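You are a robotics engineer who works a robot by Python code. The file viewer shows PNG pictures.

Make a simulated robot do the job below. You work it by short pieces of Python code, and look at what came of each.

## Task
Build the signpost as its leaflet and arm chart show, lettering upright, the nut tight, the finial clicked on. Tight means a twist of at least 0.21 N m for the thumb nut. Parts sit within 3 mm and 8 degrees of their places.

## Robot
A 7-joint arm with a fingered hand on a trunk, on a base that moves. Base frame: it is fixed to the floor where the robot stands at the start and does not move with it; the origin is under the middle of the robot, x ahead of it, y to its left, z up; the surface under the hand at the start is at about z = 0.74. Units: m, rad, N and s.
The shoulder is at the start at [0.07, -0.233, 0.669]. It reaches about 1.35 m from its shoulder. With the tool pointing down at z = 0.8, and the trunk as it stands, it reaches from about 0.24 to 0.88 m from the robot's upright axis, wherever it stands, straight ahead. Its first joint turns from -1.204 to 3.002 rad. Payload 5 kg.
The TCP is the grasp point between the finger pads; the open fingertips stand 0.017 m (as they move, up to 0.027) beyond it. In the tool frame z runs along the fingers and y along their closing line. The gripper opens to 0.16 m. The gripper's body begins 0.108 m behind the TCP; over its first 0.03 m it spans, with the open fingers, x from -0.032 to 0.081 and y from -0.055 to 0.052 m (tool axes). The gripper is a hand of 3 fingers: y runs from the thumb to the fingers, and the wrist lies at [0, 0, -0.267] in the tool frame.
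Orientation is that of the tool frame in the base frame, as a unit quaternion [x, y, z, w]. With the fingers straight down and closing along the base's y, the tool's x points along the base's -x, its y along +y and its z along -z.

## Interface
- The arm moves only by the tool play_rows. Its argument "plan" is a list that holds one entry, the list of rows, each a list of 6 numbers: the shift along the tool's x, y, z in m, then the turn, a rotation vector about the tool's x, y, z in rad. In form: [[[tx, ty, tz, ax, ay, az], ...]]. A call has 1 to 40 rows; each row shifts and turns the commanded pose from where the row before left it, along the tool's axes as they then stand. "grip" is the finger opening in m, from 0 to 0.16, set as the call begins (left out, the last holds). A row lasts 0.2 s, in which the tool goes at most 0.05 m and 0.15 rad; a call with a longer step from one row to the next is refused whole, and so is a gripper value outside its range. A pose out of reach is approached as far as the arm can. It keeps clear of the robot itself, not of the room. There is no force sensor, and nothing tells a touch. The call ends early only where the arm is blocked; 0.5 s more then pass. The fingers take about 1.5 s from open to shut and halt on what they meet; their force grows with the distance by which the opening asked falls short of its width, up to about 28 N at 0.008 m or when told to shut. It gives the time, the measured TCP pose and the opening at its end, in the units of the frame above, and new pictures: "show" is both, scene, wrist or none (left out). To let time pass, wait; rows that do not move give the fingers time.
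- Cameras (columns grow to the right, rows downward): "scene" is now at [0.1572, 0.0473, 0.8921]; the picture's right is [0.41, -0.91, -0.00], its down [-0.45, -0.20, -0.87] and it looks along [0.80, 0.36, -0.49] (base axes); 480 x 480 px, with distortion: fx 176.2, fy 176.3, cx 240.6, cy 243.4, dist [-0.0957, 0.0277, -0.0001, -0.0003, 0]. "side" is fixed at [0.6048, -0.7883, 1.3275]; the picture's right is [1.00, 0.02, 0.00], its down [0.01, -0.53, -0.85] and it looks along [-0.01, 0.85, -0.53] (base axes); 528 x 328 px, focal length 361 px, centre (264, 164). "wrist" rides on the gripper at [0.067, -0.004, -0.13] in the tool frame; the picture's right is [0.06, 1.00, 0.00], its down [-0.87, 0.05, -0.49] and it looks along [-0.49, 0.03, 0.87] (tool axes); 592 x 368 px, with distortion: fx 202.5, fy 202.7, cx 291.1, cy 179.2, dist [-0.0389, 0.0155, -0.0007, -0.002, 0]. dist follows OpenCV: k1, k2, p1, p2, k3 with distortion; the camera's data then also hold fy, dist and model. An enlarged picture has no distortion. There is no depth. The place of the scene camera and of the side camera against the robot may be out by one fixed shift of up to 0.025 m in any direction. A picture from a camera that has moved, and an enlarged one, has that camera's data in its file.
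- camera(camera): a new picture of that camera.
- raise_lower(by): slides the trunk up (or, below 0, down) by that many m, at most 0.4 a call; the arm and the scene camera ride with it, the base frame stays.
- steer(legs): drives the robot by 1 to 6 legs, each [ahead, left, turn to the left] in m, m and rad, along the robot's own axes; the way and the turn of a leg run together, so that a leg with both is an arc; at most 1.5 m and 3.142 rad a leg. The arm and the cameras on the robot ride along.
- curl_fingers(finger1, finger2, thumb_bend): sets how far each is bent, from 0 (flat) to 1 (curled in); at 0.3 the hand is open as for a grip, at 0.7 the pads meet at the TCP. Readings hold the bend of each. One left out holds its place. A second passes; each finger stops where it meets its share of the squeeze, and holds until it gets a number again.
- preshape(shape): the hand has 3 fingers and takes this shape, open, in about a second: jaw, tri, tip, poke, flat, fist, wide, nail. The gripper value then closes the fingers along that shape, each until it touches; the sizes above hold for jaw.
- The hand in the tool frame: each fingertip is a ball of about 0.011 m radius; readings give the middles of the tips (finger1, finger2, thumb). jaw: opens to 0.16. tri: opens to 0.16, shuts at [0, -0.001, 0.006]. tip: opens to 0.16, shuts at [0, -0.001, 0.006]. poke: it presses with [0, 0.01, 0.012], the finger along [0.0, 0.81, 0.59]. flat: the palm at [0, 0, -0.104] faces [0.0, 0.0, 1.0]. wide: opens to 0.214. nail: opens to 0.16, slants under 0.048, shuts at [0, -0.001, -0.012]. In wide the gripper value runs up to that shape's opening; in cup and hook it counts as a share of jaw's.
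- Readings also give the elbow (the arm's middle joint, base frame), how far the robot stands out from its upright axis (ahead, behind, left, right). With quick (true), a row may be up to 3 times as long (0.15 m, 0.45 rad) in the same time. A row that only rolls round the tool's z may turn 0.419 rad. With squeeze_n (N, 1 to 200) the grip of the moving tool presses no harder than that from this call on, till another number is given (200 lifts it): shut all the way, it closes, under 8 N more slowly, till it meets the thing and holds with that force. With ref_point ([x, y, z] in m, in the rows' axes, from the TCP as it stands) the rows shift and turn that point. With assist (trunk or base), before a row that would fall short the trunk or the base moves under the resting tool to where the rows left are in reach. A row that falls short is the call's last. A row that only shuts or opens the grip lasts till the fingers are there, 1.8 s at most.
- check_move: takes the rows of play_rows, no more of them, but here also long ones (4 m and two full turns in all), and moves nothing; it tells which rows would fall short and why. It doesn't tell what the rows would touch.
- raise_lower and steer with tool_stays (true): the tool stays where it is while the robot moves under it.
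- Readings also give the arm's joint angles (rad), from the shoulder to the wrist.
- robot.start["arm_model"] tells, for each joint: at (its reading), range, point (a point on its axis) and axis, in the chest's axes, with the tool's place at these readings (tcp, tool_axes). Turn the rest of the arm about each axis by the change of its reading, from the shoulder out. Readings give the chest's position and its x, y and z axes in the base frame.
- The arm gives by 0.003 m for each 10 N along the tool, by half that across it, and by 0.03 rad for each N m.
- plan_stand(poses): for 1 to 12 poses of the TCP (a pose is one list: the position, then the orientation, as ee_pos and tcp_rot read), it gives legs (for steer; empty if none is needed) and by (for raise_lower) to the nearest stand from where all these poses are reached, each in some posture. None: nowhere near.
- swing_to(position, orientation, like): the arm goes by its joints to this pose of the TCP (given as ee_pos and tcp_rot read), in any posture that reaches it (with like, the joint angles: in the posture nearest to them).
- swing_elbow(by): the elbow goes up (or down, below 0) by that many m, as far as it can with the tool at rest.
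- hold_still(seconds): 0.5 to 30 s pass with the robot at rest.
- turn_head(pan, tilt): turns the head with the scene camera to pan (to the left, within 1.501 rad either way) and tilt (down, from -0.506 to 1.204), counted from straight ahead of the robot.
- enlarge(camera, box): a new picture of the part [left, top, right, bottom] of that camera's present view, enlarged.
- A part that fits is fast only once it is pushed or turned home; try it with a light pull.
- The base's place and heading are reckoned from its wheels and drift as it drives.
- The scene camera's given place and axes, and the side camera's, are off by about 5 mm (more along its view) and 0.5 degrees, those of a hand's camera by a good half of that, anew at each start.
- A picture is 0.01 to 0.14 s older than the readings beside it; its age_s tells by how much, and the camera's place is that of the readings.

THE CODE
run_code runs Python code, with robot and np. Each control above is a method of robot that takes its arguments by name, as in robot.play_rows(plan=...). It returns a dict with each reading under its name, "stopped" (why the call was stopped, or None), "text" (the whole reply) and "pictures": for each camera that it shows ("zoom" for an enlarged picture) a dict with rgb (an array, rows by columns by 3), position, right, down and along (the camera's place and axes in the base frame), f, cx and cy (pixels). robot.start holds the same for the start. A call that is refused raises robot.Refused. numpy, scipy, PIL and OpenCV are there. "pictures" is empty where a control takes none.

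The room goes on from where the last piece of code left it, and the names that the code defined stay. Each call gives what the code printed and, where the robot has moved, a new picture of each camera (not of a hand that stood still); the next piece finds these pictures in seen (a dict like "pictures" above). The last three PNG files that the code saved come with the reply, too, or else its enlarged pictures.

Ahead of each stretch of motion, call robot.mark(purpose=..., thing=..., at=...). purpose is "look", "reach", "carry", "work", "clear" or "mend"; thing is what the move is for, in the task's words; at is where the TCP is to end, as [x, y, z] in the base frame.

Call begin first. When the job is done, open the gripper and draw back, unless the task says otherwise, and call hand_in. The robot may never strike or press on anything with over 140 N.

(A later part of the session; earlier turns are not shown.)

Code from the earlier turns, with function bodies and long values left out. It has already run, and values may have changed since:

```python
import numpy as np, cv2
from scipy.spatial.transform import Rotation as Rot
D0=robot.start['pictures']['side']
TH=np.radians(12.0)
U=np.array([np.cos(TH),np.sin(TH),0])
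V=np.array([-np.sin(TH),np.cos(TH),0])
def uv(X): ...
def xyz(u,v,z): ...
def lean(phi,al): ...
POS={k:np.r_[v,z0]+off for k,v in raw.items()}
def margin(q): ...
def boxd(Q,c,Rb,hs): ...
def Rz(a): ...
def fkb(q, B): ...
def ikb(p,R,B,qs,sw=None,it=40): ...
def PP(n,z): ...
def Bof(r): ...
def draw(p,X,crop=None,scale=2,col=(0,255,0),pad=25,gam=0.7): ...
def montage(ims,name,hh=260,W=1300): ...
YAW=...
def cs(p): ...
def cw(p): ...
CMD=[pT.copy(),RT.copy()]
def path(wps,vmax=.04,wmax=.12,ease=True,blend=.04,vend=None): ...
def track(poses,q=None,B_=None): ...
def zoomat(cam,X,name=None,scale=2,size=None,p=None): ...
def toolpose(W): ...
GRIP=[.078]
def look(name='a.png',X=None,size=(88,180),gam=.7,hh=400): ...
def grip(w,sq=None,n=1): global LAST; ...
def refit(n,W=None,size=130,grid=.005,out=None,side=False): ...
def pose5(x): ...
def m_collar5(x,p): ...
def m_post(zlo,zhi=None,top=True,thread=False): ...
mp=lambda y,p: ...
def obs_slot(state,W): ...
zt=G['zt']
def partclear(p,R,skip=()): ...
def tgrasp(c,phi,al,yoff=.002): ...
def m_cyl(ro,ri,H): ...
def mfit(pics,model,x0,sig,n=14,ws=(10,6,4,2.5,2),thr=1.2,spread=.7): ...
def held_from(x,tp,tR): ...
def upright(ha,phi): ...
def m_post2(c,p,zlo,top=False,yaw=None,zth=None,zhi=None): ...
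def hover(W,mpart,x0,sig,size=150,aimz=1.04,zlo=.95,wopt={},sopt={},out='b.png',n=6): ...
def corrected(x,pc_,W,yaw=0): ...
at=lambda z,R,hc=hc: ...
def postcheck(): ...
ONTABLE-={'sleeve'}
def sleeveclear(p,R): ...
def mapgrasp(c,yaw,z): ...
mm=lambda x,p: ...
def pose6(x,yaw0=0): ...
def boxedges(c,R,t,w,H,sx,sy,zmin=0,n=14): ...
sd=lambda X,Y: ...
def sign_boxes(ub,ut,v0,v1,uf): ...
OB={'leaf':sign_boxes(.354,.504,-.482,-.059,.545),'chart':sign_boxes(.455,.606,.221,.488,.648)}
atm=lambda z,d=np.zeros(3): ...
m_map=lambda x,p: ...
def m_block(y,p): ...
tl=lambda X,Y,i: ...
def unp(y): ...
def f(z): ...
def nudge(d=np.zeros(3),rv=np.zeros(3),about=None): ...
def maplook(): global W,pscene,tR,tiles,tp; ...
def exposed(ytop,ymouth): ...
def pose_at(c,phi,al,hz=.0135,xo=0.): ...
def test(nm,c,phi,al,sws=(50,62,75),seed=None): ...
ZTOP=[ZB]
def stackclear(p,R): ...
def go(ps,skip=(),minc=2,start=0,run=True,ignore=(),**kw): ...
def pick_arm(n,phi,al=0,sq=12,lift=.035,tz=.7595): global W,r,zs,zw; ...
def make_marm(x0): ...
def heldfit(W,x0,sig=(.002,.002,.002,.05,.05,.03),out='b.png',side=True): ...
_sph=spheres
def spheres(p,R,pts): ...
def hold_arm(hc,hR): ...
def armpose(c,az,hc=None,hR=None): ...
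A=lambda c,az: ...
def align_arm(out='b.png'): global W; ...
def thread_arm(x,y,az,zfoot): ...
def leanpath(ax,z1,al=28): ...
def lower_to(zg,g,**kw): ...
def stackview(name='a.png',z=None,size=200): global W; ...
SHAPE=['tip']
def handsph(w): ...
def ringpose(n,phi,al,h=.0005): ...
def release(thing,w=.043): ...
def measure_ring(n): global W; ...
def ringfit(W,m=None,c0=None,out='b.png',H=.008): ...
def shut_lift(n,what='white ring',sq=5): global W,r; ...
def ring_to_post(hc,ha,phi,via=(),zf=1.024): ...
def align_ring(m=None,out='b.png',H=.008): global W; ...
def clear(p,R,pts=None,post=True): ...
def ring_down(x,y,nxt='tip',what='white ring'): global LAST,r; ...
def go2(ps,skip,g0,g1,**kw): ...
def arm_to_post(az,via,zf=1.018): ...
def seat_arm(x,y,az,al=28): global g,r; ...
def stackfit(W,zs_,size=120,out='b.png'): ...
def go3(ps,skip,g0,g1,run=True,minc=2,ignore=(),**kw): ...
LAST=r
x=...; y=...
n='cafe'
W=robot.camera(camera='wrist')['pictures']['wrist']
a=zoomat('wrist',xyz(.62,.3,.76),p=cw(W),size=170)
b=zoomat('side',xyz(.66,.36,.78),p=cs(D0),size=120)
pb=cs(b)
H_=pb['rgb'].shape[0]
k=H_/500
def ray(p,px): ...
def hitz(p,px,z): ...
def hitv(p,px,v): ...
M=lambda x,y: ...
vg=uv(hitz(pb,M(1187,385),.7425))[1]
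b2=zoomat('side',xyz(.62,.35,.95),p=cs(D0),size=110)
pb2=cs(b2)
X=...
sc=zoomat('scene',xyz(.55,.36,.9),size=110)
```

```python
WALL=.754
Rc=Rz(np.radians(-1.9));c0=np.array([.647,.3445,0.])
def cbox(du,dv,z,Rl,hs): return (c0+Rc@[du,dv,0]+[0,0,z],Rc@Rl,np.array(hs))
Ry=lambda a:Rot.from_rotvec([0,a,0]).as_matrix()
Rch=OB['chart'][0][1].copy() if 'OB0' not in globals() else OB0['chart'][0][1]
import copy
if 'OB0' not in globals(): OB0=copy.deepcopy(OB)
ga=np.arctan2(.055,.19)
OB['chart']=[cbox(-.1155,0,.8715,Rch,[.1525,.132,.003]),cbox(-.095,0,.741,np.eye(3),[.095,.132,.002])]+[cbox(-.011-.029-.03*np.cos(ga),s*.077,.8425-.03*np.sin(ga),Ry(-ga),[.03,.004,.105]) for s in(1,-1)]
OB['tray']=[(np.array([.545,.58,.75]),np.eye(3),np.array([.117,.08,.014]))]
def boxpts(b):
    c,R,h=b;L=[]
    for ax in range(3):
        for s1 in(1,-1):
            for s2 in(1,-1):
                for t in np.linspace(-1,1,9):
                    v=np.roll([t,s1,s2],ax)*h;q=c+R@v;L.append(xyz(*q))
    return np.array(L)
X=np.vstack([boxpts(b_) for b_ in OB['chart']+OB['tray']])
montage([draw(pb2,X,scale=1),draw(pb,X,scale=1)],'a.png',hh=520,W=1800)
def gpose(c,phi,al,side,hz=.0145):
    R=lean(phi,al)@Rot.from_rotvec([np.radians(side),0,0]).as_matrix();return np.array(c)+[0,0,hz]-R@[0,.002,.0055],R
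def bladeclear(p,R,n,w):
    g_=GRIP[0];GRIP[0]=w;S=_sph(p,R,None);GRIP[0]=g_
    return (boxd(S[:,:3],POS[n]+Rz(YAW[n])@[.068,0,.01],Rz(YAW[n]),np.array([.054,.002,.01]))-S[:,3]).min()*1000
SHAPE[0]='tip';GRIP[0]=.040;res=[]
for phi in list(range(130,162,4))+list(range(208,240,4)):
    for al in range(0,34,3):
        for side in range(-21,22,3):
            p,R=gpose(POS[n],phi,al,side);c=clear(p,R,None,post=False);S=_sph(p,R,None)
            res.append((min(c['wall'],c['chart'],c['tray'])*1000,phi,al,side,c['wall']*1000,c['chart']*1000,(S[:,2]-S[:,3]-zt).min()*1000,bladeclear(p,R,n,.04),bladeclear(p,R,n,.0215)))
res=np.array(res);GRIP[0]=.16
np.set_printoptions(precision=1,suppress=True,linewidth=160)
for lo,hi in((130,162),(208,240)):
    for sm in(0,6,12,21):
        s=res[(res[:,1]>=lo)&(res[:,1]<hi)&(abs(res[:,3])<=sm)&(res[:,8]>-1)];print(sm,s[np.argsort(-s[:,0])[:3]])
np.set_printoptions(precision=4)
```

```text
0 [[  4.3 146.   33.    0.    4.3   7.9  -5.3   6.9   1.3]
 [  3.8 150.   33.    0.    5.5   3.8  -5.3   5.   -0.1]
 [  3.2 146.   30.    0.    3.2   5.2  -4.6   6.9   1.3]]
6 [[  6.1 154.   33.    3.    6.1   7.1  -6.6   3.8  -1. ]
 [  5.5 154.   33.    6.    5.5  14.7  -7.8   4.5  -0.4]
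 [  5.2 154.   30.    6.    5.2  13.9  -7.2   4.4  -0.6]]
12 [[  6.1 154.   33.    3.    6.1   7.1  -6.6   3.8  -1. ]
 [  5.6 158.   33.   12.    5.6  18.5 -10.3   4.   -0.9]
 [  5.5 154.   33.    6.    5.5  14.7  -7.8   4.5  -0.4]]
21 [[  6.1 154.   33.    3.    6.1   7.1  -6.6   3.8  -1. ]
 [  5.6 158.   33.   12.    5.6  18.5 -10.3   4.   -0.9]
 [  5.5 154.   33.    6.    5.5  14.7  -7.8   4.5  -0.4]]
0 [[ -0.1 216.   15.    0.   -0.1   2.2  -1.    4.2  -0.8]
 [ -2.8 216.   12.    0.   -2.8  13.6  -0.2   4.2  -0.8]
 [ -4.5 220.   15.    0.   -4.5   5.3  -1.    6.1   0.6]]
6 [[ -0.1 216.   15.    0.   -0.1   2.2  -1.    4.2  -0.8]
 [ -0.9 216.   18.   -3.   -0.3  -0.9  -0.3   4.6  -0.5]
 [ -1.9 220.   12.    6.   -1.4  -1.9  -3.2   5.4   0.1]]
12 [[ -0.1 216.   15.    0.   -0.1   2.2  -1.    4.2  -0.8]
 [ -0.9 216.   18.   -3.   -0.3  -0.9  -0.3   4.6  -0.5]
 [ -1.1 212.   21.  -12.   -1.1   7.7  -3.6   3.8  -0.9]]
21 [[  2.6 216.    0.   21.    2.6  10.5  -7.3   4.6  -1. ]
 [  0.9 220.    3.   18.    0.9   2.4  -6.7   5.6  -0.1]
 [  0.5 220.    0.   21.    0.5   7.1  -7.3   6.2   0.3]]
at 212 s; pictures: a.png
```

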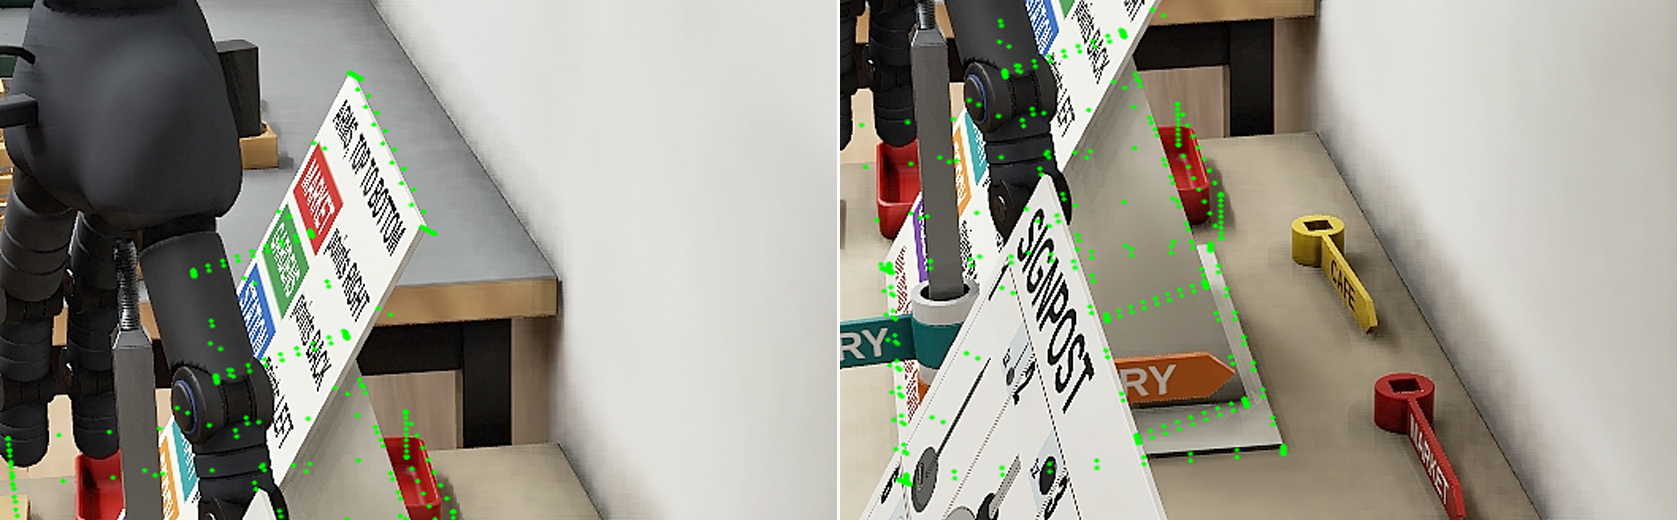

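```python
def full(p,R,w,sws=(55,62,70),n=None):
    g_=GRIP[0];GRIP[0]=w;s='';S=_sph(p,R,None)
    for sw in sws:
        q,e=ikb(p,R,Bof(LAST),[1.7,.7,-2.2,1.8,-.8,.2,0],np.radians(sw));cl=clear(p,R,fkb(q,Bof(LAST))[2]);m=margin(q)
        s+=f" | sw{sw} m{m.min():.2f}(J{m.argmin()+1}) J7 {q[6]:.2f} l{cl['leaf']*1e3:.0f} c{cl['chart']*1e3:.0f}"
    print(f"wall {cl['wall']*1e3:.0f} tray {cl['tray']*1e3:.0f} table {(S[:,2]-S[:,3]-zt).min()*1e3:.1f}"+(f" blade {bladeclear(p,R,n,w):.1f} part {partclear(p,R)}" if n else ''),s);GRIP[0]=g_
for phi,al,off in((195,10,.010),(192,10,.012),(198,11,.0085),(195,8,.010)):
    p,R=gpose(POS[n]+off*U,phi,al,0,.0165);print(phi,al,off,end=' ');full(p,R,.043,n=n)
for du,phi,al in((-.022,195,6),(-.022,222,6),(-.025,222,4),(-.028,222,3),(-.028,226,3)):
    p,R=gpose(POS[n]+du*U,phi,al,0,.015);print(du,phi,al,end=' ');full(p,R,.043)
```

```text
195 10 0.01 wall 9 tray 20 table 2.3 blade 3.0 part ('cafe', 2)  | sw55 m0.31(J2) J7 0.99 l326 c5 | sw62 m0.33(J2) J7 0.92 l304 c5 | sw70 m0.36(J2) J7 0.83 l278 c5
192 10 0.012 wall 8 tray 23 table 2.3 blade 3.1 part ('cafe', 2)  | sw55 m0.30(J2) J7 1.04 l327 c5 | sw62 m0.33(J2) J7 0.96 l306 c5 | sw70 m0.35(J2) J7 0.88 l280 c5
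198 11 0.0085 wall 8 tray 17 table 2.1 blade 3.3 part ('cafe', 2)  | sw55 m0.32(J2) J7 0.96 l324 c4 | sw62 m0.35(J2) J7 0.88 l301 c4 | sw70 m0.38(J2) J7 0.79 l274 c4
195 8 0.01 wall 5 tray 21 table 2.9 blade 3.0 part ('cafe', 2)  | sw55 m0.29(J2) J7 0.97 l328 c11 | sw62 m0.32(J2) J7 0.89 l308 c11 | sw70 m0.34(J2) J7 0.81 l283 c11
-0.022 195 6 wall 32 tray 2 table 1.9  | sw55 m0.31(J2) J7 1.02 l331 c-14 | sw62 m0.33(J2) J7 0.94 l308 c-14 | sw70 m0.36(J2) J7 0.86 l281 c-14
-0.022 222 6 wall 7 tray 5 table 1.9  | sw55 m0.32(J2) J7 0.54 l324 c1 | sw62 m0.35(J2) J7 0.46 l302 c1 | sw70 m0.38(J2) J7 0.38 l276 c1
-0.025 222 4 wall 9 tray 4 table 2.4  | sw55 m0.30(J2) J7 0.52 l329 c-0 | sw62 m0.33(J2) J7 0.45 l307 c-0 | sw70 m0.35(J2) J7 0.37 l281 c-0
-0.028 222 3 wall 11 tray 3 table 2.7  | sw55 m0.30(J2) J7 0.52 l331 c-1 | sw62 m0.32(J2) J7 0.44 l309 c-1 | sw70 m0.34(J2) J7 0.36 l284 c-1
-0.028 226 3 wall 7 tray 4 table 2.7  | sw55 m0.30(J2) J7 0.45 l330 c-1 | sw62 m0.32(J2) J7 0.37 l309 c-1 | sw70 m0.34(J2) J7 0.29 l283 c-1
at 212 s; pictures: none, as the robot has not moved
```

```python
def who(p,R,k):
    S=_sph(p,R,None);Q=np.c_[S[:,:3]@U,S[:,:3]@V,S[:,2]]
    D=np.array([boxd(Q,*b_)-S[:,3] for b_ in OB[k]]) if k!='wall' else (WALL-Q[:,0]-S[:,3])[None]
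    i,j=np.unravel_index(D.argmin(),D.shape);return (k,int(i),np.round((S[j,:3]-p)@R,3).tolist(),round(D.min()*1000))
GRIP[0]=.040
print(who(*gpose(POS[n]+.01*U,195,10,0,.0165),'chart'),who(*gpose(POS[n]-.022*U,222,6,0,.0165),'chart'),who(*gpose(POS[n]-.022*U,222,6,0,.0165),'tray'))
np.set_printoptions(precision=1)
for du in(0,-.008,-.016,-.024):
  for dv in(0,-.02):
    out=[]
    for phis in(range(134,150,4),range(218,234,4)):
        res=[]
        for phi in phis:
            for al in range(-4,13,2):
                for side in range(-9,10,3):
                    p,R=gpose(POS[n]+du*U+dv*V,phi,al,side,.016);c=clear(p,R,None,post=False)
                    res.append((min(c['wall'],c['chart'],c['tray'])*1000,phi,al,side,c['wall']*1000,c['chart']*1000,c['tray']*1000))
        res=np.array(res);out.append(res[np.argmax(res[:,0]-.1*abs(res[:,3]))])
    print(du,dv,*out)
np.set_printoptions(precision=4);GRIP[0]=.16
```

```text
('chart', 2, [0.086, -0.004, -0.158], 5) ('chart', 1, [0.016, 0.031, 0.007], 3) ('tray', 0, [-0.015, 0.047, -0.019], 7)
0 0 [ -3.  146.   12.   -3.   -3.    1.9  44.8] [ -0.6 218.    8.    9.   -0.6   3.7   9.1]
0 -0.02 [ -3.  146.   12.   -3.   -3.    2.5  48.9] [ -0.6 218.    8.    9.   -0.6   4.3  25.7]
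-0.008 0 [  3.  146.   10.    0.    3.    9.6  37.3] [  4.7 218.    8.    6.    4.7   5.3  10. ]
-0.008 -0.02 [  3.8 146.    8.   -6.    4.4   3.8  43.7] [  4.7 218.    8.    6.    4.7   5.9  21.5]
-0.016 0 [  9.9 146.    8.    0.    9.9  10.1  29.7] [  7.1 218.    8.    0.    7.5   7.1  11.2]
-0.016 -0.02 [  9.9 146.    8.    0.    9.9  10.7  36.4] [  7.9 218.   12.   -3.    8.4   7.9  24.2]
-0.024 0 [ 13.  146.    8.    6.   13.5  13.   22.7] [  5.5 218.    4.   -9.    5.5   5.9  14.3]
-0.024 -0.02 [ 13.5 146.    8.    6.   13.5  13.5  29.2] [  5.7 218.    6.   -9.    7.    5.7  25.4]
at 212 s; pictures: none, as the robot has not moved
```

```python
def hubclear(p,R,n,w):
    g_=GRIP[0];GRIP[0]=w;S=_sph(p,R,None);GRIP[0]=g_
    d=np.hypot(np.maximum(np.linalg.norm((S[:,:3]-POS[n])[:,:2],axis=1)-.0155,0),np.maximum(S[:,2]-zt-.02,0))-S[:,3]
    return d[[0,6,12]]*1000
res=[]
for w in(.043,.048):
  GRIP[0]=w
  for phi in(156,160,164,168):
    for al in(6,8,10):
      for side in(0,3):
        for du in(-.002,-.004,-.006,-.008):
          for dv in(-.006,-.003,0,.003):
            p,R=gpose(POS[n]+du*U+dv*V,phi,al,side,.0165);c=clear(p,R,None,post=False);h=hubclear(p,R,n,w);bl=bladeclear(p,R,n,w)
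            res.append((min(c['wall']*1000,c['chart']*1000,h.min()*2.5,bl*2.5),w*1000,phi,al,side,du*1000,dv*1000,c['wall']*1000,c['chart']*1000,*h,bl))
res=np.array(res);np.set_printoptions(precision=1);print(res[np.argsort(-res[:,0]+.01*res[:,3]+.05*res[:,4])[:8]]);np.set_printoptions(precision=4);GRIP[0]=.16
X=np.vstack([boxpts(b_) for b_ in OB['leaf'][:1]]+[np.array([PP('post',.91)-V*t for t in np.linspace(0,.122,12)])])
a=zoomat('wrist',xyz(.47,-.04,.92),p=cw(W),size=300)
montage([draw(cw(a),X,scale=1)],'a.png',hh=450)
```

```text
[[ 13.1  43.  164.    8.    0.   -8.    3.   13.1  13.8  13.2   5.9   8.4   5.7]
 [ 12.5  48.  164.    8.    0.   -8.    3.   12.5  13.8  15.2   8.4  10.8   6.5]
 [ 12.5  48.  164.    8.    0.   -8.    0.   12.5  13.9  12.4   5.8  13.4   6.7]
 [ 12.4  43.  164.    8.    3.   -8.    3.   12.4  17.   13.    5.9   8.4   5.9]
 [ 12.2  43.  164.    6.    0.   -8.    3.   12.2  20.6  13.2   6.    8.4   5.7]
 [ 11.8  48.  164.    8.    3.   -8.    3.   11.8  17.   15.    8.3  10.8   6.8]
 [ 11.8  48.  164.    8.    3.   -8.    0.   11.8  17.   12.2   5.7  13.4   7. ]
 [ 11.6  48.  164.    6.    0.   -8.    0.   11.6  20.7  12.4   5.8  13.4   6.7]]
at 212 s; pictures: a.png
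```

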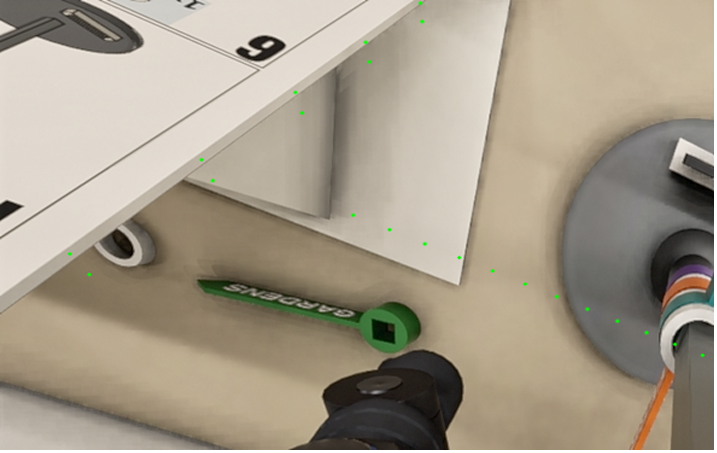

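```python
OB['chart']=OB['chart'][:2]+[cbox(-.011-.029-.03*np.cos(ga),0,.8425-.03*np.sin(ga),Ry(-ga),[.03,.08,.105])]
pg,Rg=gpose(POS[n]-.007*U+.002*V,164,7,0,.0165)
robot.mark(purpose='reach',thing='CAFE arm',at=[float(v) for v in pg])
ps=path([(xyz(.485,.09,1.06),lean(197,0)),(xyz(.56,.22,1.085),lean(185,2)),(xyz(.675,.44,1.065),lean(168,5)),(xyz(.702,.50,.97),Rg),(xyz(.703,.497,.86),Rg),(pg+[0,0,.04]+.005*V,Rg)],vmax=.04,wmax=.14,blend=.03,vend=.012)
r=go3(ps,[n],.16,.045,minc=5,squeeze_n=12)
if r:
    W,zs,zw=look('a.png',X=POS[n]+[0,0,.05],size=(88,220));refit(n,W,size=130,grid=.004,out='b.png')
```

```text
rows 23 margin 0.22 J2 row 19 err 0.0001 {'leaf': (68, 0), 'chart': (0, 21), 'tray': (36, 22), 'wall': (11, 22), 'post': (12, 1)} end q [ 1.6  -0.14 -2.22  1.03 -1.    0.23  1.54] sw 54
  {'leaf': (43, 0), 'chart': (0, 22), 'tray': (36, 22), 'wall': (11, 19), 'post': (15, 0), 'part': (161, 22, 'market'), 'stack': (68, 0, 'stack')}
NOT RUN 0
at 212 s; pictures: none, as the robot has not moved
```

```python
GRIP[0]=.045
o=track(ps)
for i in range(14,23):
    p,R=ps[i];pts=fkb(o[i][0],Bof(LAST))[2];S=_sph(p,R,pts);Q=np.c_[S[:,:3]@U,S[:,:3]@V,S[:,2]]
    D=np.array([boxd(Q,*b_)-S[:,3] for b_ in OB['chart']]);a_,j=np.unravel_index(D.argmin(),D.shape)
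    print(i,uv(p),'sw %.0f'%o[i][3],a_,j,Q[j],S[j,3],round(D.min()*1000),'forearm',round(D[:,36:].min()*1000),'elbow',uv(pts[3]))
full(pg,Rg,.045,sws=(45,54,62,70),n=n);GRIP[0]=.16
```

```text
14 [0.6834 0.4588 1.0353] sw 55 0 12 [0.676  0.4251 1.0303] 0.012 57 forearm 299 elbow [0.4102 0.128  1.519 ]
15 [0.6924 0.4786 1.0039] sw 54 0 13 [0.6791 0.4368 1.0248] 0.015 55 forearm 268 elbow [0.4129 0.1546 1.4942]
16 [0.7005 0.4965 0.9719] sw 54 0 14 [0.6758 0.4356 1.0314] 0.017 52 forearm 238 elbow [0.4136 0.18   1.4678]
17 [0.7023 0.499  0.9348] sw 54 0 14 [0.6773 0.4382 0.9944] 0.017 48 forearm 203 elbow [0.4161 0.1877 1.4425]
18 [0.7027 0.498  0.8966] sw 54 0 30 [0.6171 0.5184 1.0219] 0.016 29 forearm 167 elbow [0.4182 0.192  1.4166]
19 [0.703  0.494  0.8594] sw 54 0 30 [0.6174 0.5144 0.9846] 0.016 22 forearm 131 elbow [0.4196 0.1941 1.3911]
20 [0.7033 0.4771 0.8301] sw 54 0 31 [0.6016 0.5021 0.9764] 0.016 8 forearm 102 elbow [0.4228 0.1829 1.374 ]
21 [0.7035 0.4644 0.811 ] sw 54 0 31 [0.6018 0.4894 0.9574] 0.016 0 forearm 84 elbow [0.4247 0.1744 1.3629]
22 [0.7036 0.4581 0.8015] sw 54 0 31 [0.6019 0.4831 0.9478] 0.016 1 forearm 76 elbow [0.4256 0.1702 1.3572]
wall 11 tray 28 table 3.1 blade 5.1 part ('cafe', 5)  | sw45 m0.18(J3) J7 1.64 l372 c19 | sw54 m0.25(J2) J7 1.53 l345 c19 | sw62 m0.28(J2) J7 1.45 l320 c19 | sw70 m0.30(J2) J7 1.37 l295 c19
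at 212 s; pictures: none, as the robot has not moved
```

```python
GRIP[0]=.16
ps=path([(xyz(.485,.09,1.06),lean(197,0)),(xyz(.56,.22,1.085),lean(185,2)),(xyz(.675,.44,1.065),lean(168,5)),(xyz(.702,.50,.97),Rg),(xyz(.703,.498,.84),Rg),(xyz(.7035,.484,.80),Rg),(pg+[0,0,.025]+.005*V,Rg)],vmax=.04,wmax=.14,blend=.025,vend=.010)
r=go3(ps,[n],.16,.045,minc=7,squeeze_n=12)
if r:
    W,zs,zw=look('a.png',X=POS[n]+[0,0,.05],size=(88,220));refit(n,W,size=130,grid=.004,out='b.png')
```

```text
rows 23 margin 0.21 J2 row 19 err 0.0001 {'leaf': (68, 0), 'chart': (8, 22), 'tray': (29, 22), 'wall': (11, 22), 'post': (12, 1)} end q [ 1.58 -0.15 -2.23  1.01 -0.99  0.22  1.54] sw 54
  {'leaf': (43, 0), 'chart': (8, 22), 'tray': (29, 22), 'wall': (11, 19), 'post': (15, 0), 'part': (155, 22, 'market'), 'stack': (68, 0, 'stack')}
t 216.8 stopped None pos [0.5947, 0.5936, 0.7873] uv [0.7051 0.457  0.7873] rot [0.035, 0.998, -0.003, 0.06] grip 0.0439
 q [ 1.578 -0.12  -2.178  1.018 -1.031  0.185  1.506] margin 0.28 J2 sw 58 chest [-0.2523, 0.2521, 1.3564] base [-0.2572, 0.2538, 0.214]
 err mm [ 1.7184 -0.7385  0.81  ] rot mrad [-1.6412  2.1344 -0.4076] tips [[0.0149, 0.0329, 0.0069], [-0.0146, 0.0329, 0.007], [0.0003, -0.0349, 0.0048]]
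cafe [ 0.6019  0.5921 -1.3053  0.0157  0.0074] d mm [-0.2  1.2] (0.35140771374826174, 0.6739130434782609)
at 217 s; pictures: scene, wrist, side, a.png, b.png
```

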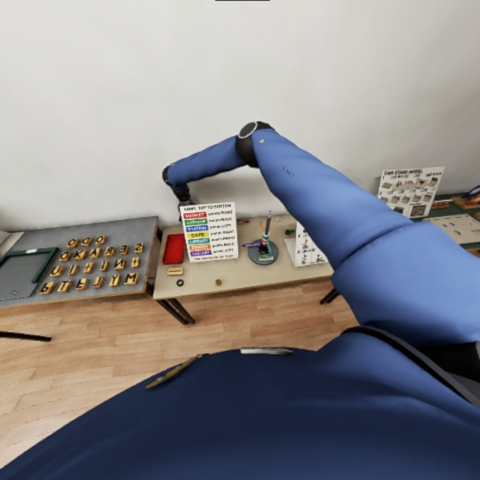

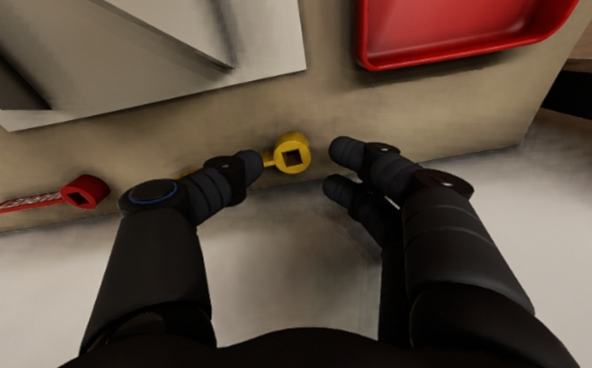

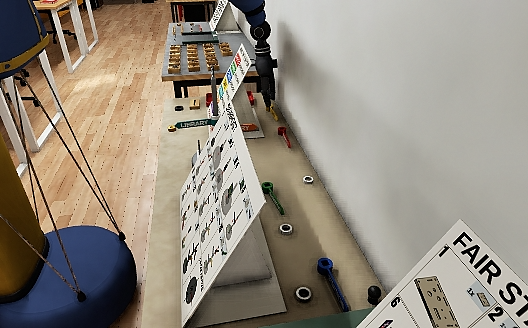

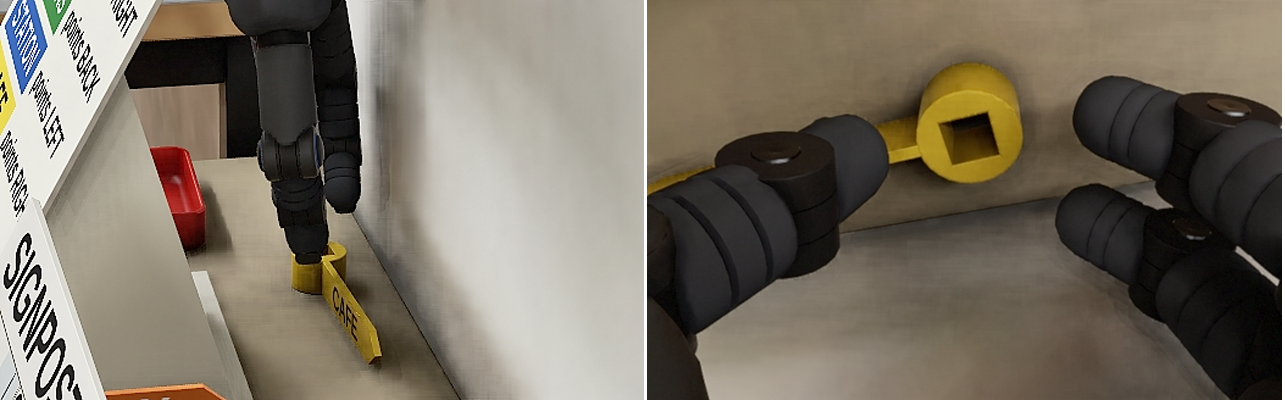

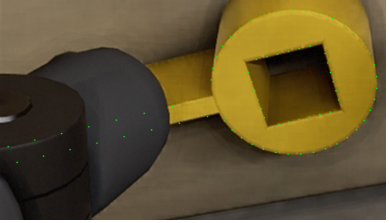

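```python
pw=cw(W)
print('wall line',[uv(hitz(cw(zw),np.array(px)*zw['rgb'].shape[0]/400,zt))[:2] for px in((850-647,230),(1140-647,186))])
x,q=refit(n,W,size=130,grid=.003);POS[n][:2]=x[:2];YAW[n]=x[2];e=toolpose(W)[0]-CMD[0];print(e*1000)
dirv=lambda az:np.cos(np.radians(az))*U+np.sin(np.radians(az))*V
c0_=POS[n]-.006*U+.001*V-e*[.4,.4,0]
P0=gpose(c0_,164,7,0,.0158);print(hubclear(*P0,n,.044))
c1_=c0_+.0075*dirv(258);P1=gpose(c1_,163,6,0,.0155);print(hubclear(*P1,n,.044))
c2_=c1_+.014*dirv(205);P2=gpose(c2_,161,3,0,.015)
ps=path([P0],vmax=.015,vend=.006)+[gpose(c0_+.004*dirv(258),163.5,6.5,0,.0156),P1]+[gpose(c1_+(c2_-c1_)*t,163-2*t,6-3*t,0,.0155-.0005*t) for t in(.25,.5,.75,1)]
robot.mark(purpose='work',thing='CAFE arm (draw it off the wall so that the fingers fit round it)',at=[float(v) for v in P2[0]])
GRIP[0]=.045;r=go(ps,[n],minc=5)
if r:
    W,zs,zw=look('a.png',X=POS[n]+[0,0,.03],size=(88,220))
    POS[n]=POS[n]+.012*dirv(205);x,q=refit(n,W,size=130,grid=.007,out='b.png');print(uv(np.r_[x[:2],0]),np.degrees(x[2]-TH)%360)
```

```text
wall line [array([0.7522, 0.3992]), array([0.755 , 0.5063])]
cafe [ 0.6019  0.5921 -1.3052  0.0157  0.0074] d mm [-0.2  1.2] (0.3571101568818732, 0.6739130434782609)
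[2.0988 0.4194 0.5565]
[11.3457  5.297  10.0632]
[ 5.1198 -1.6545 17.4464]
rows 10 margin 0.28 J2 row 3 err 0.0001 {'leaf': (319, 9), 'chart': (10, 0), 'tray': (19, 9), 'wall': (11, 3), 'post': (202, 9)} end q [ 1.54 -0.09 -2.17  1.02 -1.03  0.22  1.53] sw 59
 parts ('market', 130) 8 stack ('arm90@0.81', 241) 9
t 219.1 stopped None pos [0.5844, 0.5728, 0.7608] uv [0.6907 0.4388 0.7608] rot [0.062, 0.998, -0.003, 0.028] grip 0.0439
 q [ 1.538 -0.087 -2.155  1.012 -1.042  0.204  1.518] margin 0.31 J2 sw 60 chest [-0.2522, 0.2516, 1.3564] base [-0.2572, 0.2538, 0.214]
 err mm [ 1.1131 -1.0154  0.7766] rot mrad [-2.9737 -3.5555 -1.9818] tips [[0.0149, 0.0329, 0.0069], [-0.0146, 0.0329, 0.007], [0.0003, -0.0349, 0.0048]]
cafe [ 0.5923  0.5819 -1.2984  0.0156  0.0074] d mm [ 0. -3.] (0.42634378334972045, 0.5108695652173914)
[0.7004 0.446  0.    ] 273.6046644977427
at 219 s; pictures: scene, wrist, side, a.png, b.png
```

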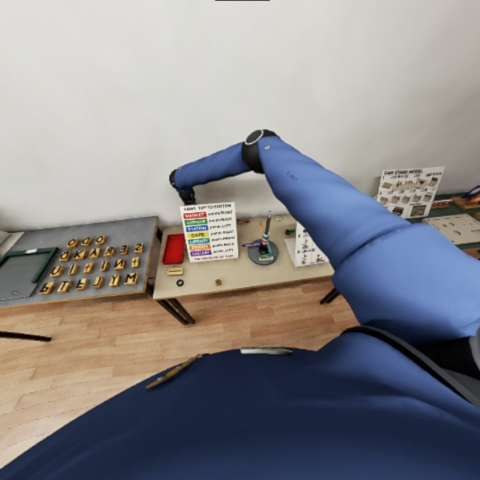

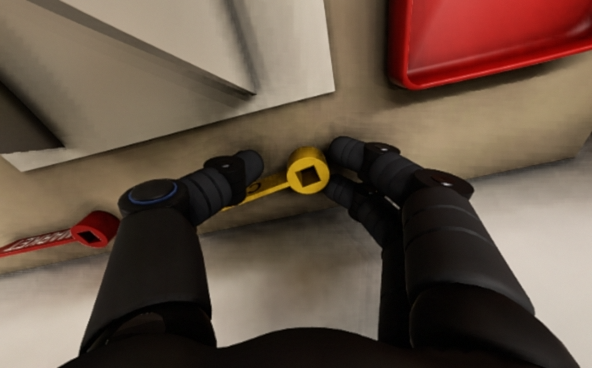

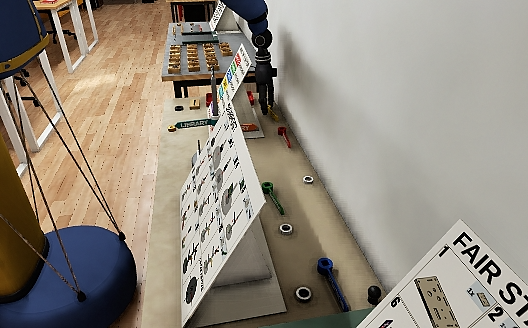

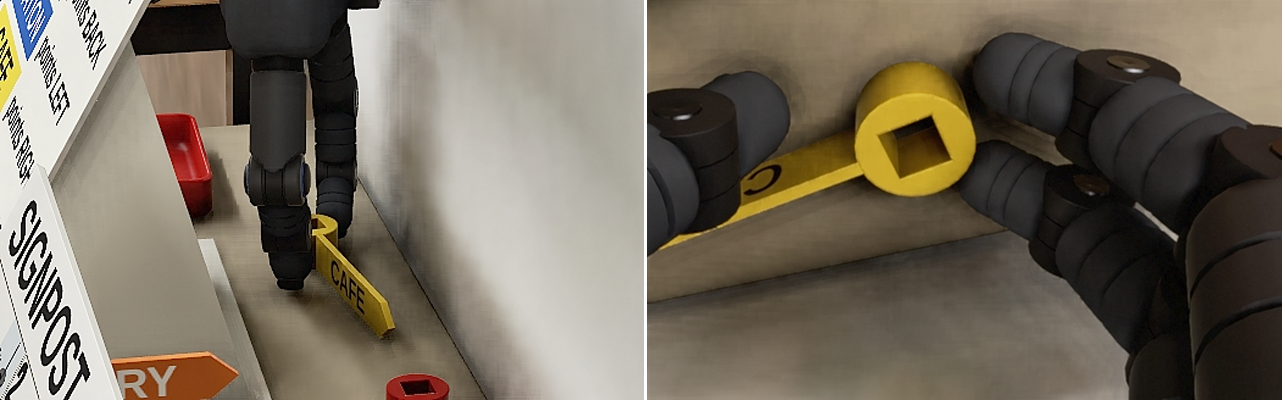

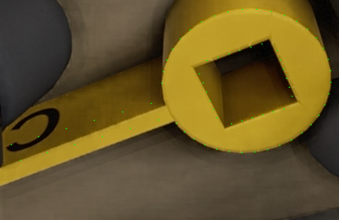

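```python
x0=np.r_[x[:2],zt,0,0,TH+np.radians(282)];m=make_marm(x0)
pics=[cw(zoomat('wrist',x0[:3]+Rz(x0[5])@[.01,0,.015],p=cw(W),size=130)),cs(zoomat('side',x0[:3]+Rz(x0[5])@[.06,0,.01],p=cs(D0)))]
xa,q=mfit(pics,m,x0,[.001,.001,.0003,.003,.003,.06],n=8,ws=(12,8,4,2.5,2));print(uv(xa[:3]),np.degrees(xa[5]-TH)%360,q)
montage([draw(p,m(xa,p)[0],True,pad=8,gam=.6) for p in pics],'b.png',hh=330,W=1500)
POS[n][:2]=x[:2];YAW[n]=xa[5]
for phi,al in((150,6),(153,6),(153,4),(156,4),(156,6)):
    p,R=gpose(POS[n],phi,al,0,.015);print(phi,al,'closed blade %.1f'%bladeclear(p,R,n,.0215),end=' ');full(p,R,.044,sws=(60,),n=n)
```

```text
[0.7006 0.4458 0.7396] 278.3632277415101 (0.5379812598962885, 0.7625)
150 6 closed blade 1.4 wall 6 tray 35 table 1.9 blade 8.4 part ('cafe', 8)  | sw60 m0.29(J2) J7 1.71 l322 c21
153 6 closed blade 0.4 wall 8 tray 33 table 1.9 blade 6.9 part ('cafe', 6)  | sw60 m0.29(J2) J7 1.66 l321 c21
153 4 closed blade 0.4 wall 6 tray 33 table 2.4 blade 6.9 part ('cafe', 6)  | sw60 m0.29(J2) J7 1.64 l320 c25
156 4 closed blade -0.7 wall 8 tray 31 table 2.4 blade 5.3 part ('cafe', 5)  | sw60 m0.29(J2) J7 1.59 l319 c25
156 6 closed blade -0.7 wall 10 tray 30 table 1.9 blade 5.3 part ('cafe', 5)  | sw60 m0.29(J2) J7 1.61 l320 c20
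at 219 s; pictures: b.png
```

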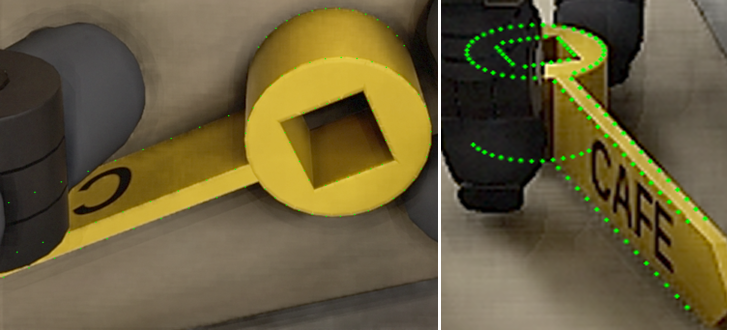

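```python
e=toolpose(W)[0]-CMD[0];print(e*1000)
pg,Rg=gpose(POS[n]-e*[.4,.4,0],152,5,0,.0147)
robot.mark(purpose='reach',thing='CAFE arm',at=[float(v) for v in pg])
r=go(path([(pg,Rg)],vmax=.008,wmax=.06,vend=.005),[n],minc=4);assert r
r=grip(0.0,12)
robot.mark(purpose='carry',thing='CAFE arm',at=[float(v) for v in PP('post',ZTOP[0]+.015)])
GRIP[0]=.024
r=go([(CMD[0]+[0,0,d]+dv*V,CMD[1]) for d,dv in((.005,0),(.016,.002),(.03,.012))],[n],minc=4);assert r
ONTABLE.discard(n)
W,zs,zw=look('a.png',X=np.array(LAST['ee_pos'])+.02*Rz(YAW[n])[:,0],size=(88,220),hh=360)
tp,tR=toolpose(W); x,hc,hR=heldfit(W,[*(tp+tR@[0,.002,.0205]),0,0,YAW[n]])
```

```text
[ 1.6642 -0.7166  1.0202]
rows 4 margin 0.29 J2 row 3 err 0.0001 {'leaf': (317, 0), 'chart': (16, 0), 'tray': (21, 0), 'wall': (6, 3), 'post': (200, 0)} end q [ 1.53 -0.12 -2.17  0.98 -1.05  0.2   1.68] sw 59
 parts ('market', 131) 0 stack ('arm90@0.81', 242) 0
t 220.3 stopped None pos [0.5913, 0.5809, 0.7613] uv [0.6992 0.4453 0.7613] rot [0.141, 0.989, -0.006, 0.041] grip 0.0439
 q [ 1.518 -0.105 -2.124  0.969 -1.08   0.168  1.646] margin 0.30 J2 sw 62 chest [-0.2522, 0.2519, 1.3564] base [-0.2572, 0.2538, 0.214]
 err mm [0.6356 0.5445 1.59  ] rot mrad [ 0.9156  4.272  -3.9885] tips [[0.0149, 0.0329, 0.0069], [-0.0146, 0.0329, 0.007], [0.0003, -0.0349, 0.0048]]
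grip 0.0208 t 221.6 bend [0.64, 0.66, 0.65] tips [[0.015, 0.0221, 0.0059], [-0.0152, 0.0189, 0.0061], [0.0004, -0.0222, 0.0052]] err [0.8356 0.2445 1.49  ]
rows 3 margin 0.29 J2 row 2 err 0.0001 {'leaf': (316, 0), 'chart': (17, 2), 'tray': (31, 2), 'wall': (8, 1), 'post': (201, 0)} end q [ 1.55 -0.11 -2.11  0.99 -1.11  0.18  1.66] sw 62
 parts ('market', 144) 0 stack ('arm90@0.81', 250) 0
t 222.7 stopped None pos [0.5891, 0.5925, 0.7898] uv [0.6994 0.4571 0.7898] rot [0.14, 0.989, -0.006, 0.042] grip 0.0203
 q [ 1.538 -0.117 -2.112  0.969 -1.101  0.178  1.651] margin 0.28 J2 sw 62 chest [-0.2522, 0.2512, 1.3676] base [-0.2572, 0.2538, 0.214]
 err mm [0.9305 0.4067 0.09  ] rot mrad [ 0.5511  2.3054 -1.9977] tips [[0.015, 0.0221, 0.0059], [-0.0152, 0.0189, 0.0061], [0.0003, -0.0218, 0.0032]]
arm [0.5927 0.595  0.7717] tilt [-1.9618 -1.7655] yaw 278.4892926070488 (0.48483688987788714, 0.4375) foot in tool [0.0014 0.0027 0.0203] axis [-0.045   0.0267 -0.9986]
at 223 s; pictures: scene, wrist, side, a.png, b.png
```

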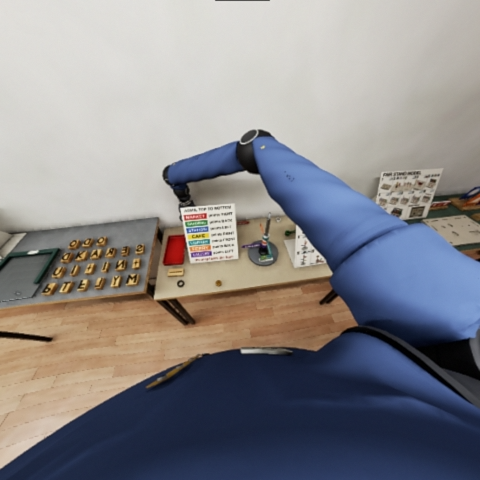

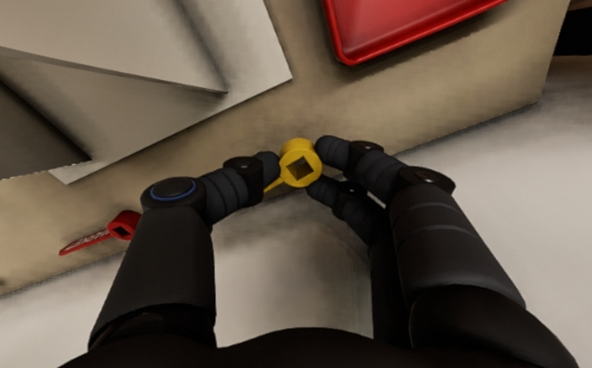

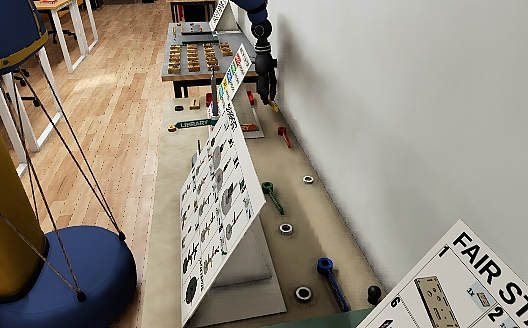

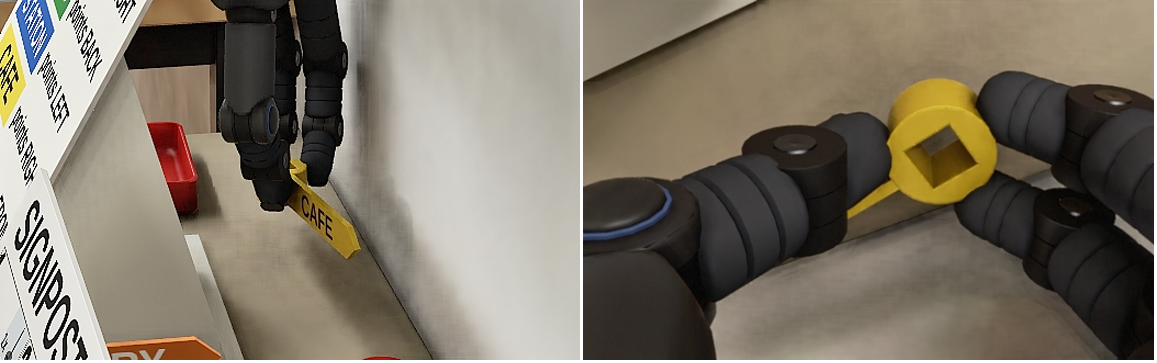

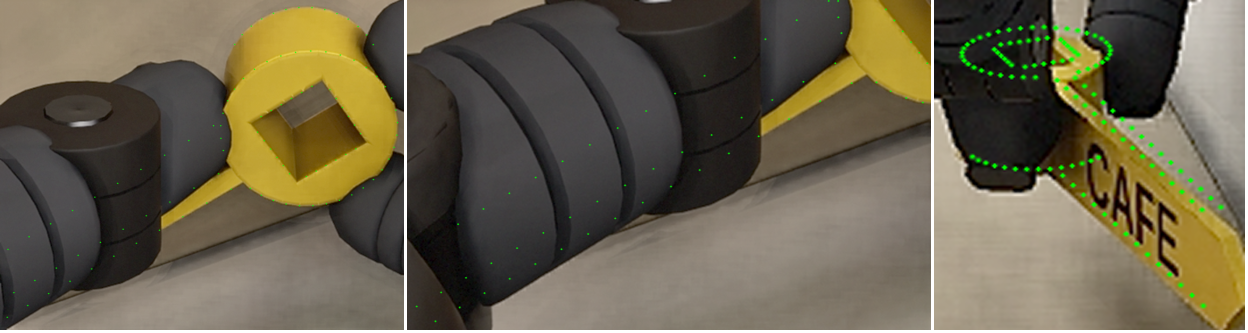

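```python
c_,R_=pose6(x);m=make_marm(x)
pics=[cw(zoomat('wrist',c_+R_@[.008,0,.02],p=cw(W),size=130)),cs(zoomat('side',c_+R_@[.06,0,.01],p=cs(D0)))]
def m2(y,p):
    X,T=m(y[:6],p)[:2]
    return (X+(y[6]*p['right']+y[7]*p['down'] if p is pics[1] else 0),T)
print(len(m(x,pics[0])))
y_,q=mfit(pics,m2,[*x,0,0],[.001,.001,.001,.03,.03,.02,.0007,.0007],n=8,ws=(10,6,4,2.5,2))
c_,R_=pose6(y_[:6]);print(y_[:3],np.degrees(y_[3:5]),np.degrees(y_[5]-TH),y_[6:]*1000,q,tR.T@(c_-tp),tR.T@R_[:,2])
montage([draw(p,m2(y_,p)[0],True,pad=8,gam=.6) for p in pics],'b.png',hh=400,W=1500)
hc,hR=tR.T@(c_-tp),tR.T@R_
```

```text
2
[0.5927 0.5951 0.7717] [-1.7427 -2.051 ] 278.94438819948385 [-1.7025  1.4314] (0.40538917024435683, 0.7) [0.0013 0.0027 0.0204] [-0.0413  0.0217 -0.9989]
at 223 s; pictures: b.png
```

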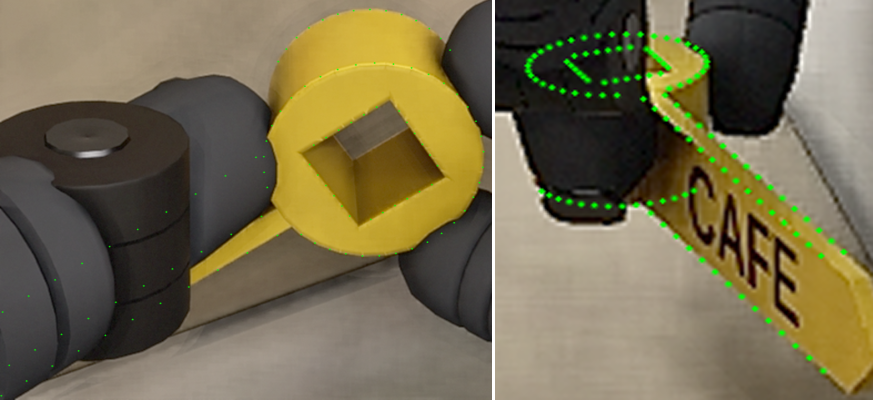

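```python
R0_=CMD[1].copy()
r=arm_to_post(270,[(xyz(.698,.484,.83),R0_),(xyz(.696,.488,.97),R0_),(xyz(.665,.43,1.065),275),(xyz(.54,.19,1.08),271)])
if r: x,y,b,hc2,hR2=align_arm()
```

```text
near tip [0. 0. 0. 0. 0. 0.]
rows 26 margin 0.14 J5 row 18 err 0.0001 {'leaf': (38, 24), 'chart': (20, 0), 'tray': (36, 0), 'wall': (8, 0), 'post': (10, 23)} end q [ 1.95  0.75 -2.01  2.09 -1.28  0.1   1.96] sw 72
 parts ('market', 103) 0 stack ('stack', 118) 24
t 228.1 stopped None pos [0.4436, 0.1739, 1.0381] uv [0.4701 0.0779 1.0381] rot [0.22, 0.975, 0.006, 0.024] grip 0.0205
 q [ 2.018  0.726 -2.094  2.1   -1.22   0.12   1.976] margin 0.25 J5 sw 68 chest [-0.2533, 0.246, 1.3644] base [-0.2572, 0.2538, 0.214]
 err mm [ 0.2361 -2.4259 -0.2238] rot mrad [-0.6985 -2.8586 -0.9397] tips [[0.015, 0.0212, 0.0059], [-0.0152, 0.0189, 0.0061], [0.0003, -0.0218, 0.0032]]
arm foot [0.4458 0.1772 1.0182] tilt [0.5409 0.0228] yaw -89.06052578766821 (0.5750924838317738, 0.3541666666666667) 
 tip [0.4454 0.1777 1.0453] (0.20147389176917735, 0.90625) shank [0.4439 0.1781] 10.865823070751938 (0.3299727361609742, 0.7291666666666666) 
 hub-tip mm [ 0.3471 -0.6428] hub-shank [ 1.8377 -0.9686] toolerr [ 1.2604 -2.261   0.095 ] [-2.2797 -4.1185 -0.438 ] ee err [ 0.2361 -2.4259 -0.2238]
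at 228 s; pictures: scene, wrist, side, b.png
```

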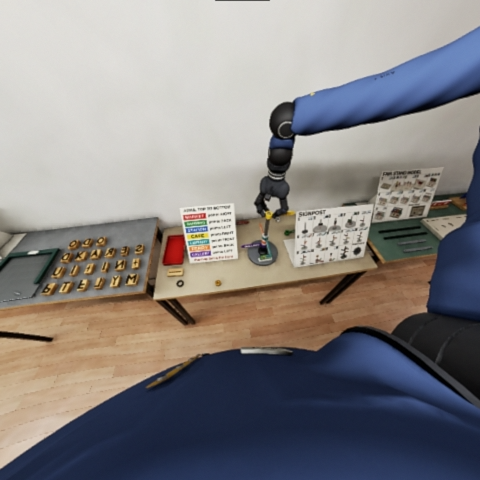

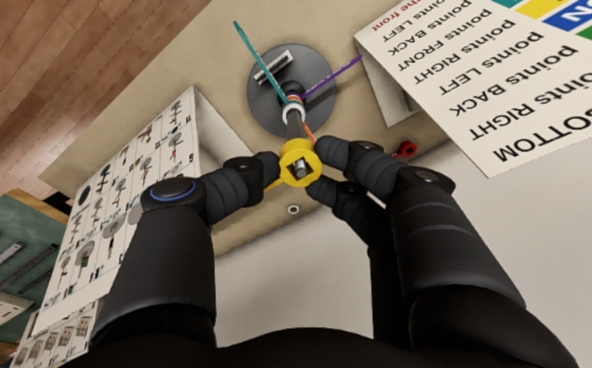

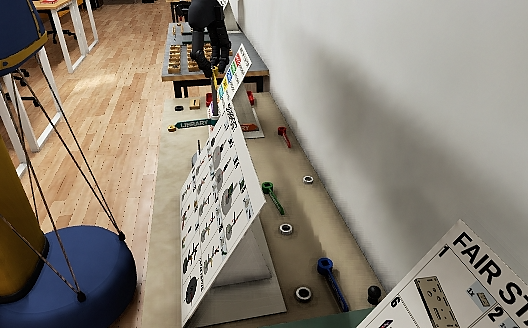

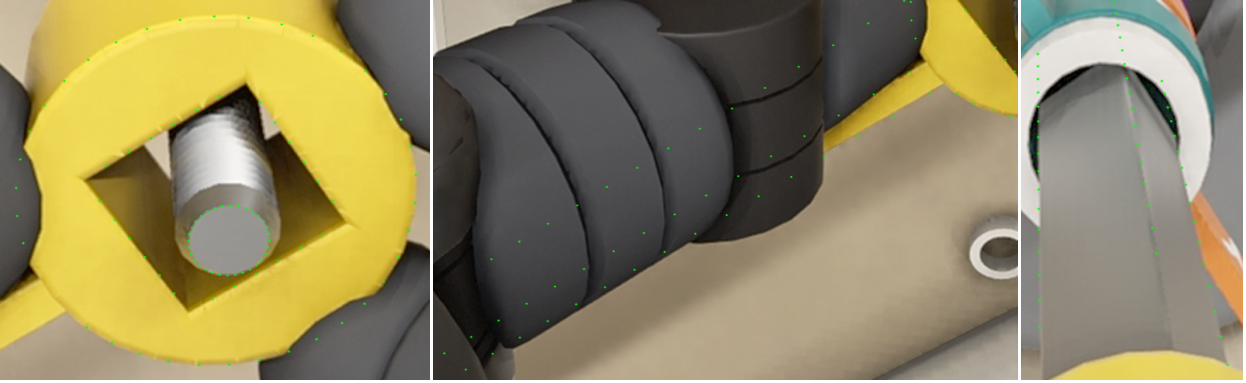

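```python
hc,hR=hc2,hR2;ZTOP[0]=.9
seat_arm(x,y,270,al=27)
stackfit(W,[.8418,.8620,.871,.891,.900,.920])
```

```text
axis [0.4441 0.18  ] dz -0.00020879631938020005
rows 6 margin 0.25 J5 row 0 err 0.0001 {'leaf': (22, 5), 'chart': (123, 5), 'tray': (432, 5), 'wall': (228, 0), 'post': (5, 3)} end q [ 1.94  0.7  -2.12  2.08 -1.17  0.05  1.99] sw 66
 parts ('gardens', 235) 5 stack ('stack', 64) 5
t 229.6 stopped None pos [0.444, 0.1752, 0.9818] uv [0.4707 0.0791 0.9818] rot [0.229, 0.973, 0.001, 0.026] grip 0.0205
 q [ 1.937  0.705 -2.124  2.08  -1.18   0.042  1.991] margin 0.29 J5 sw 66 chest [-0.253, 0.2457, 1.3646] base [-0.2572, 0.2538, 0.214]
 err mm [ 1.0356 -1.8839 -0.6636] rot mrad [-1.4919 -4.2273 -3.2084] tips [[0.015, 0.0212, 0.0059], [-0.0152, 0.0189, 0.0061], [0.0007, -0.0214, 0.0049]]
rows 10 margin 0.16 J5 row 6 err 0.0000 {'leaf': (105, 0), 'chart': (99, 9), 'tray': (392, 9), 'wall': (231, 0), 'post': (5, 6)} end q [ 1.87  0.46 -2.27  2.19 -1.28 -0.44  2.36] sw 57
 parts ('gardens', 234) 9 stack ('stack', 0) 9
t 232.1 stopped None pos [0.4404, 0.1776, 0.922] uv [0.4677 0.0822 0.922 ] rot [0.22, 0.947, -0.045, 0.231] grip 0.0207
 q [ 1.859  0.48  -2.255  2.196 -1.3   -0.461  2.36 ] margin 0.17 J5 sw 58 chest [-0.2537, 0.2486, 1.3678] base [-0.2572, 0.2538, 0.214]
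 err mm [-0.309  -0.6011  3.1692] rot mrad [ 2.5541 -5.0919  0.7496] tips [[0.015, 0.0212, 0.0059], [-0.0145, 0.0201, 0.0074], [0.0005, -0.0229, 0.0049]]
rims z [0.8365 0.8592 0.8672 0.8881 0.8974 0.9169] steps mm [22.6631  7.9954 20.9195  9.2886 19.5605] (0.41816864276380655, 0.5833333333333334)
at 232 s; pictures: scene, wrist, side, a.png, b.png
```

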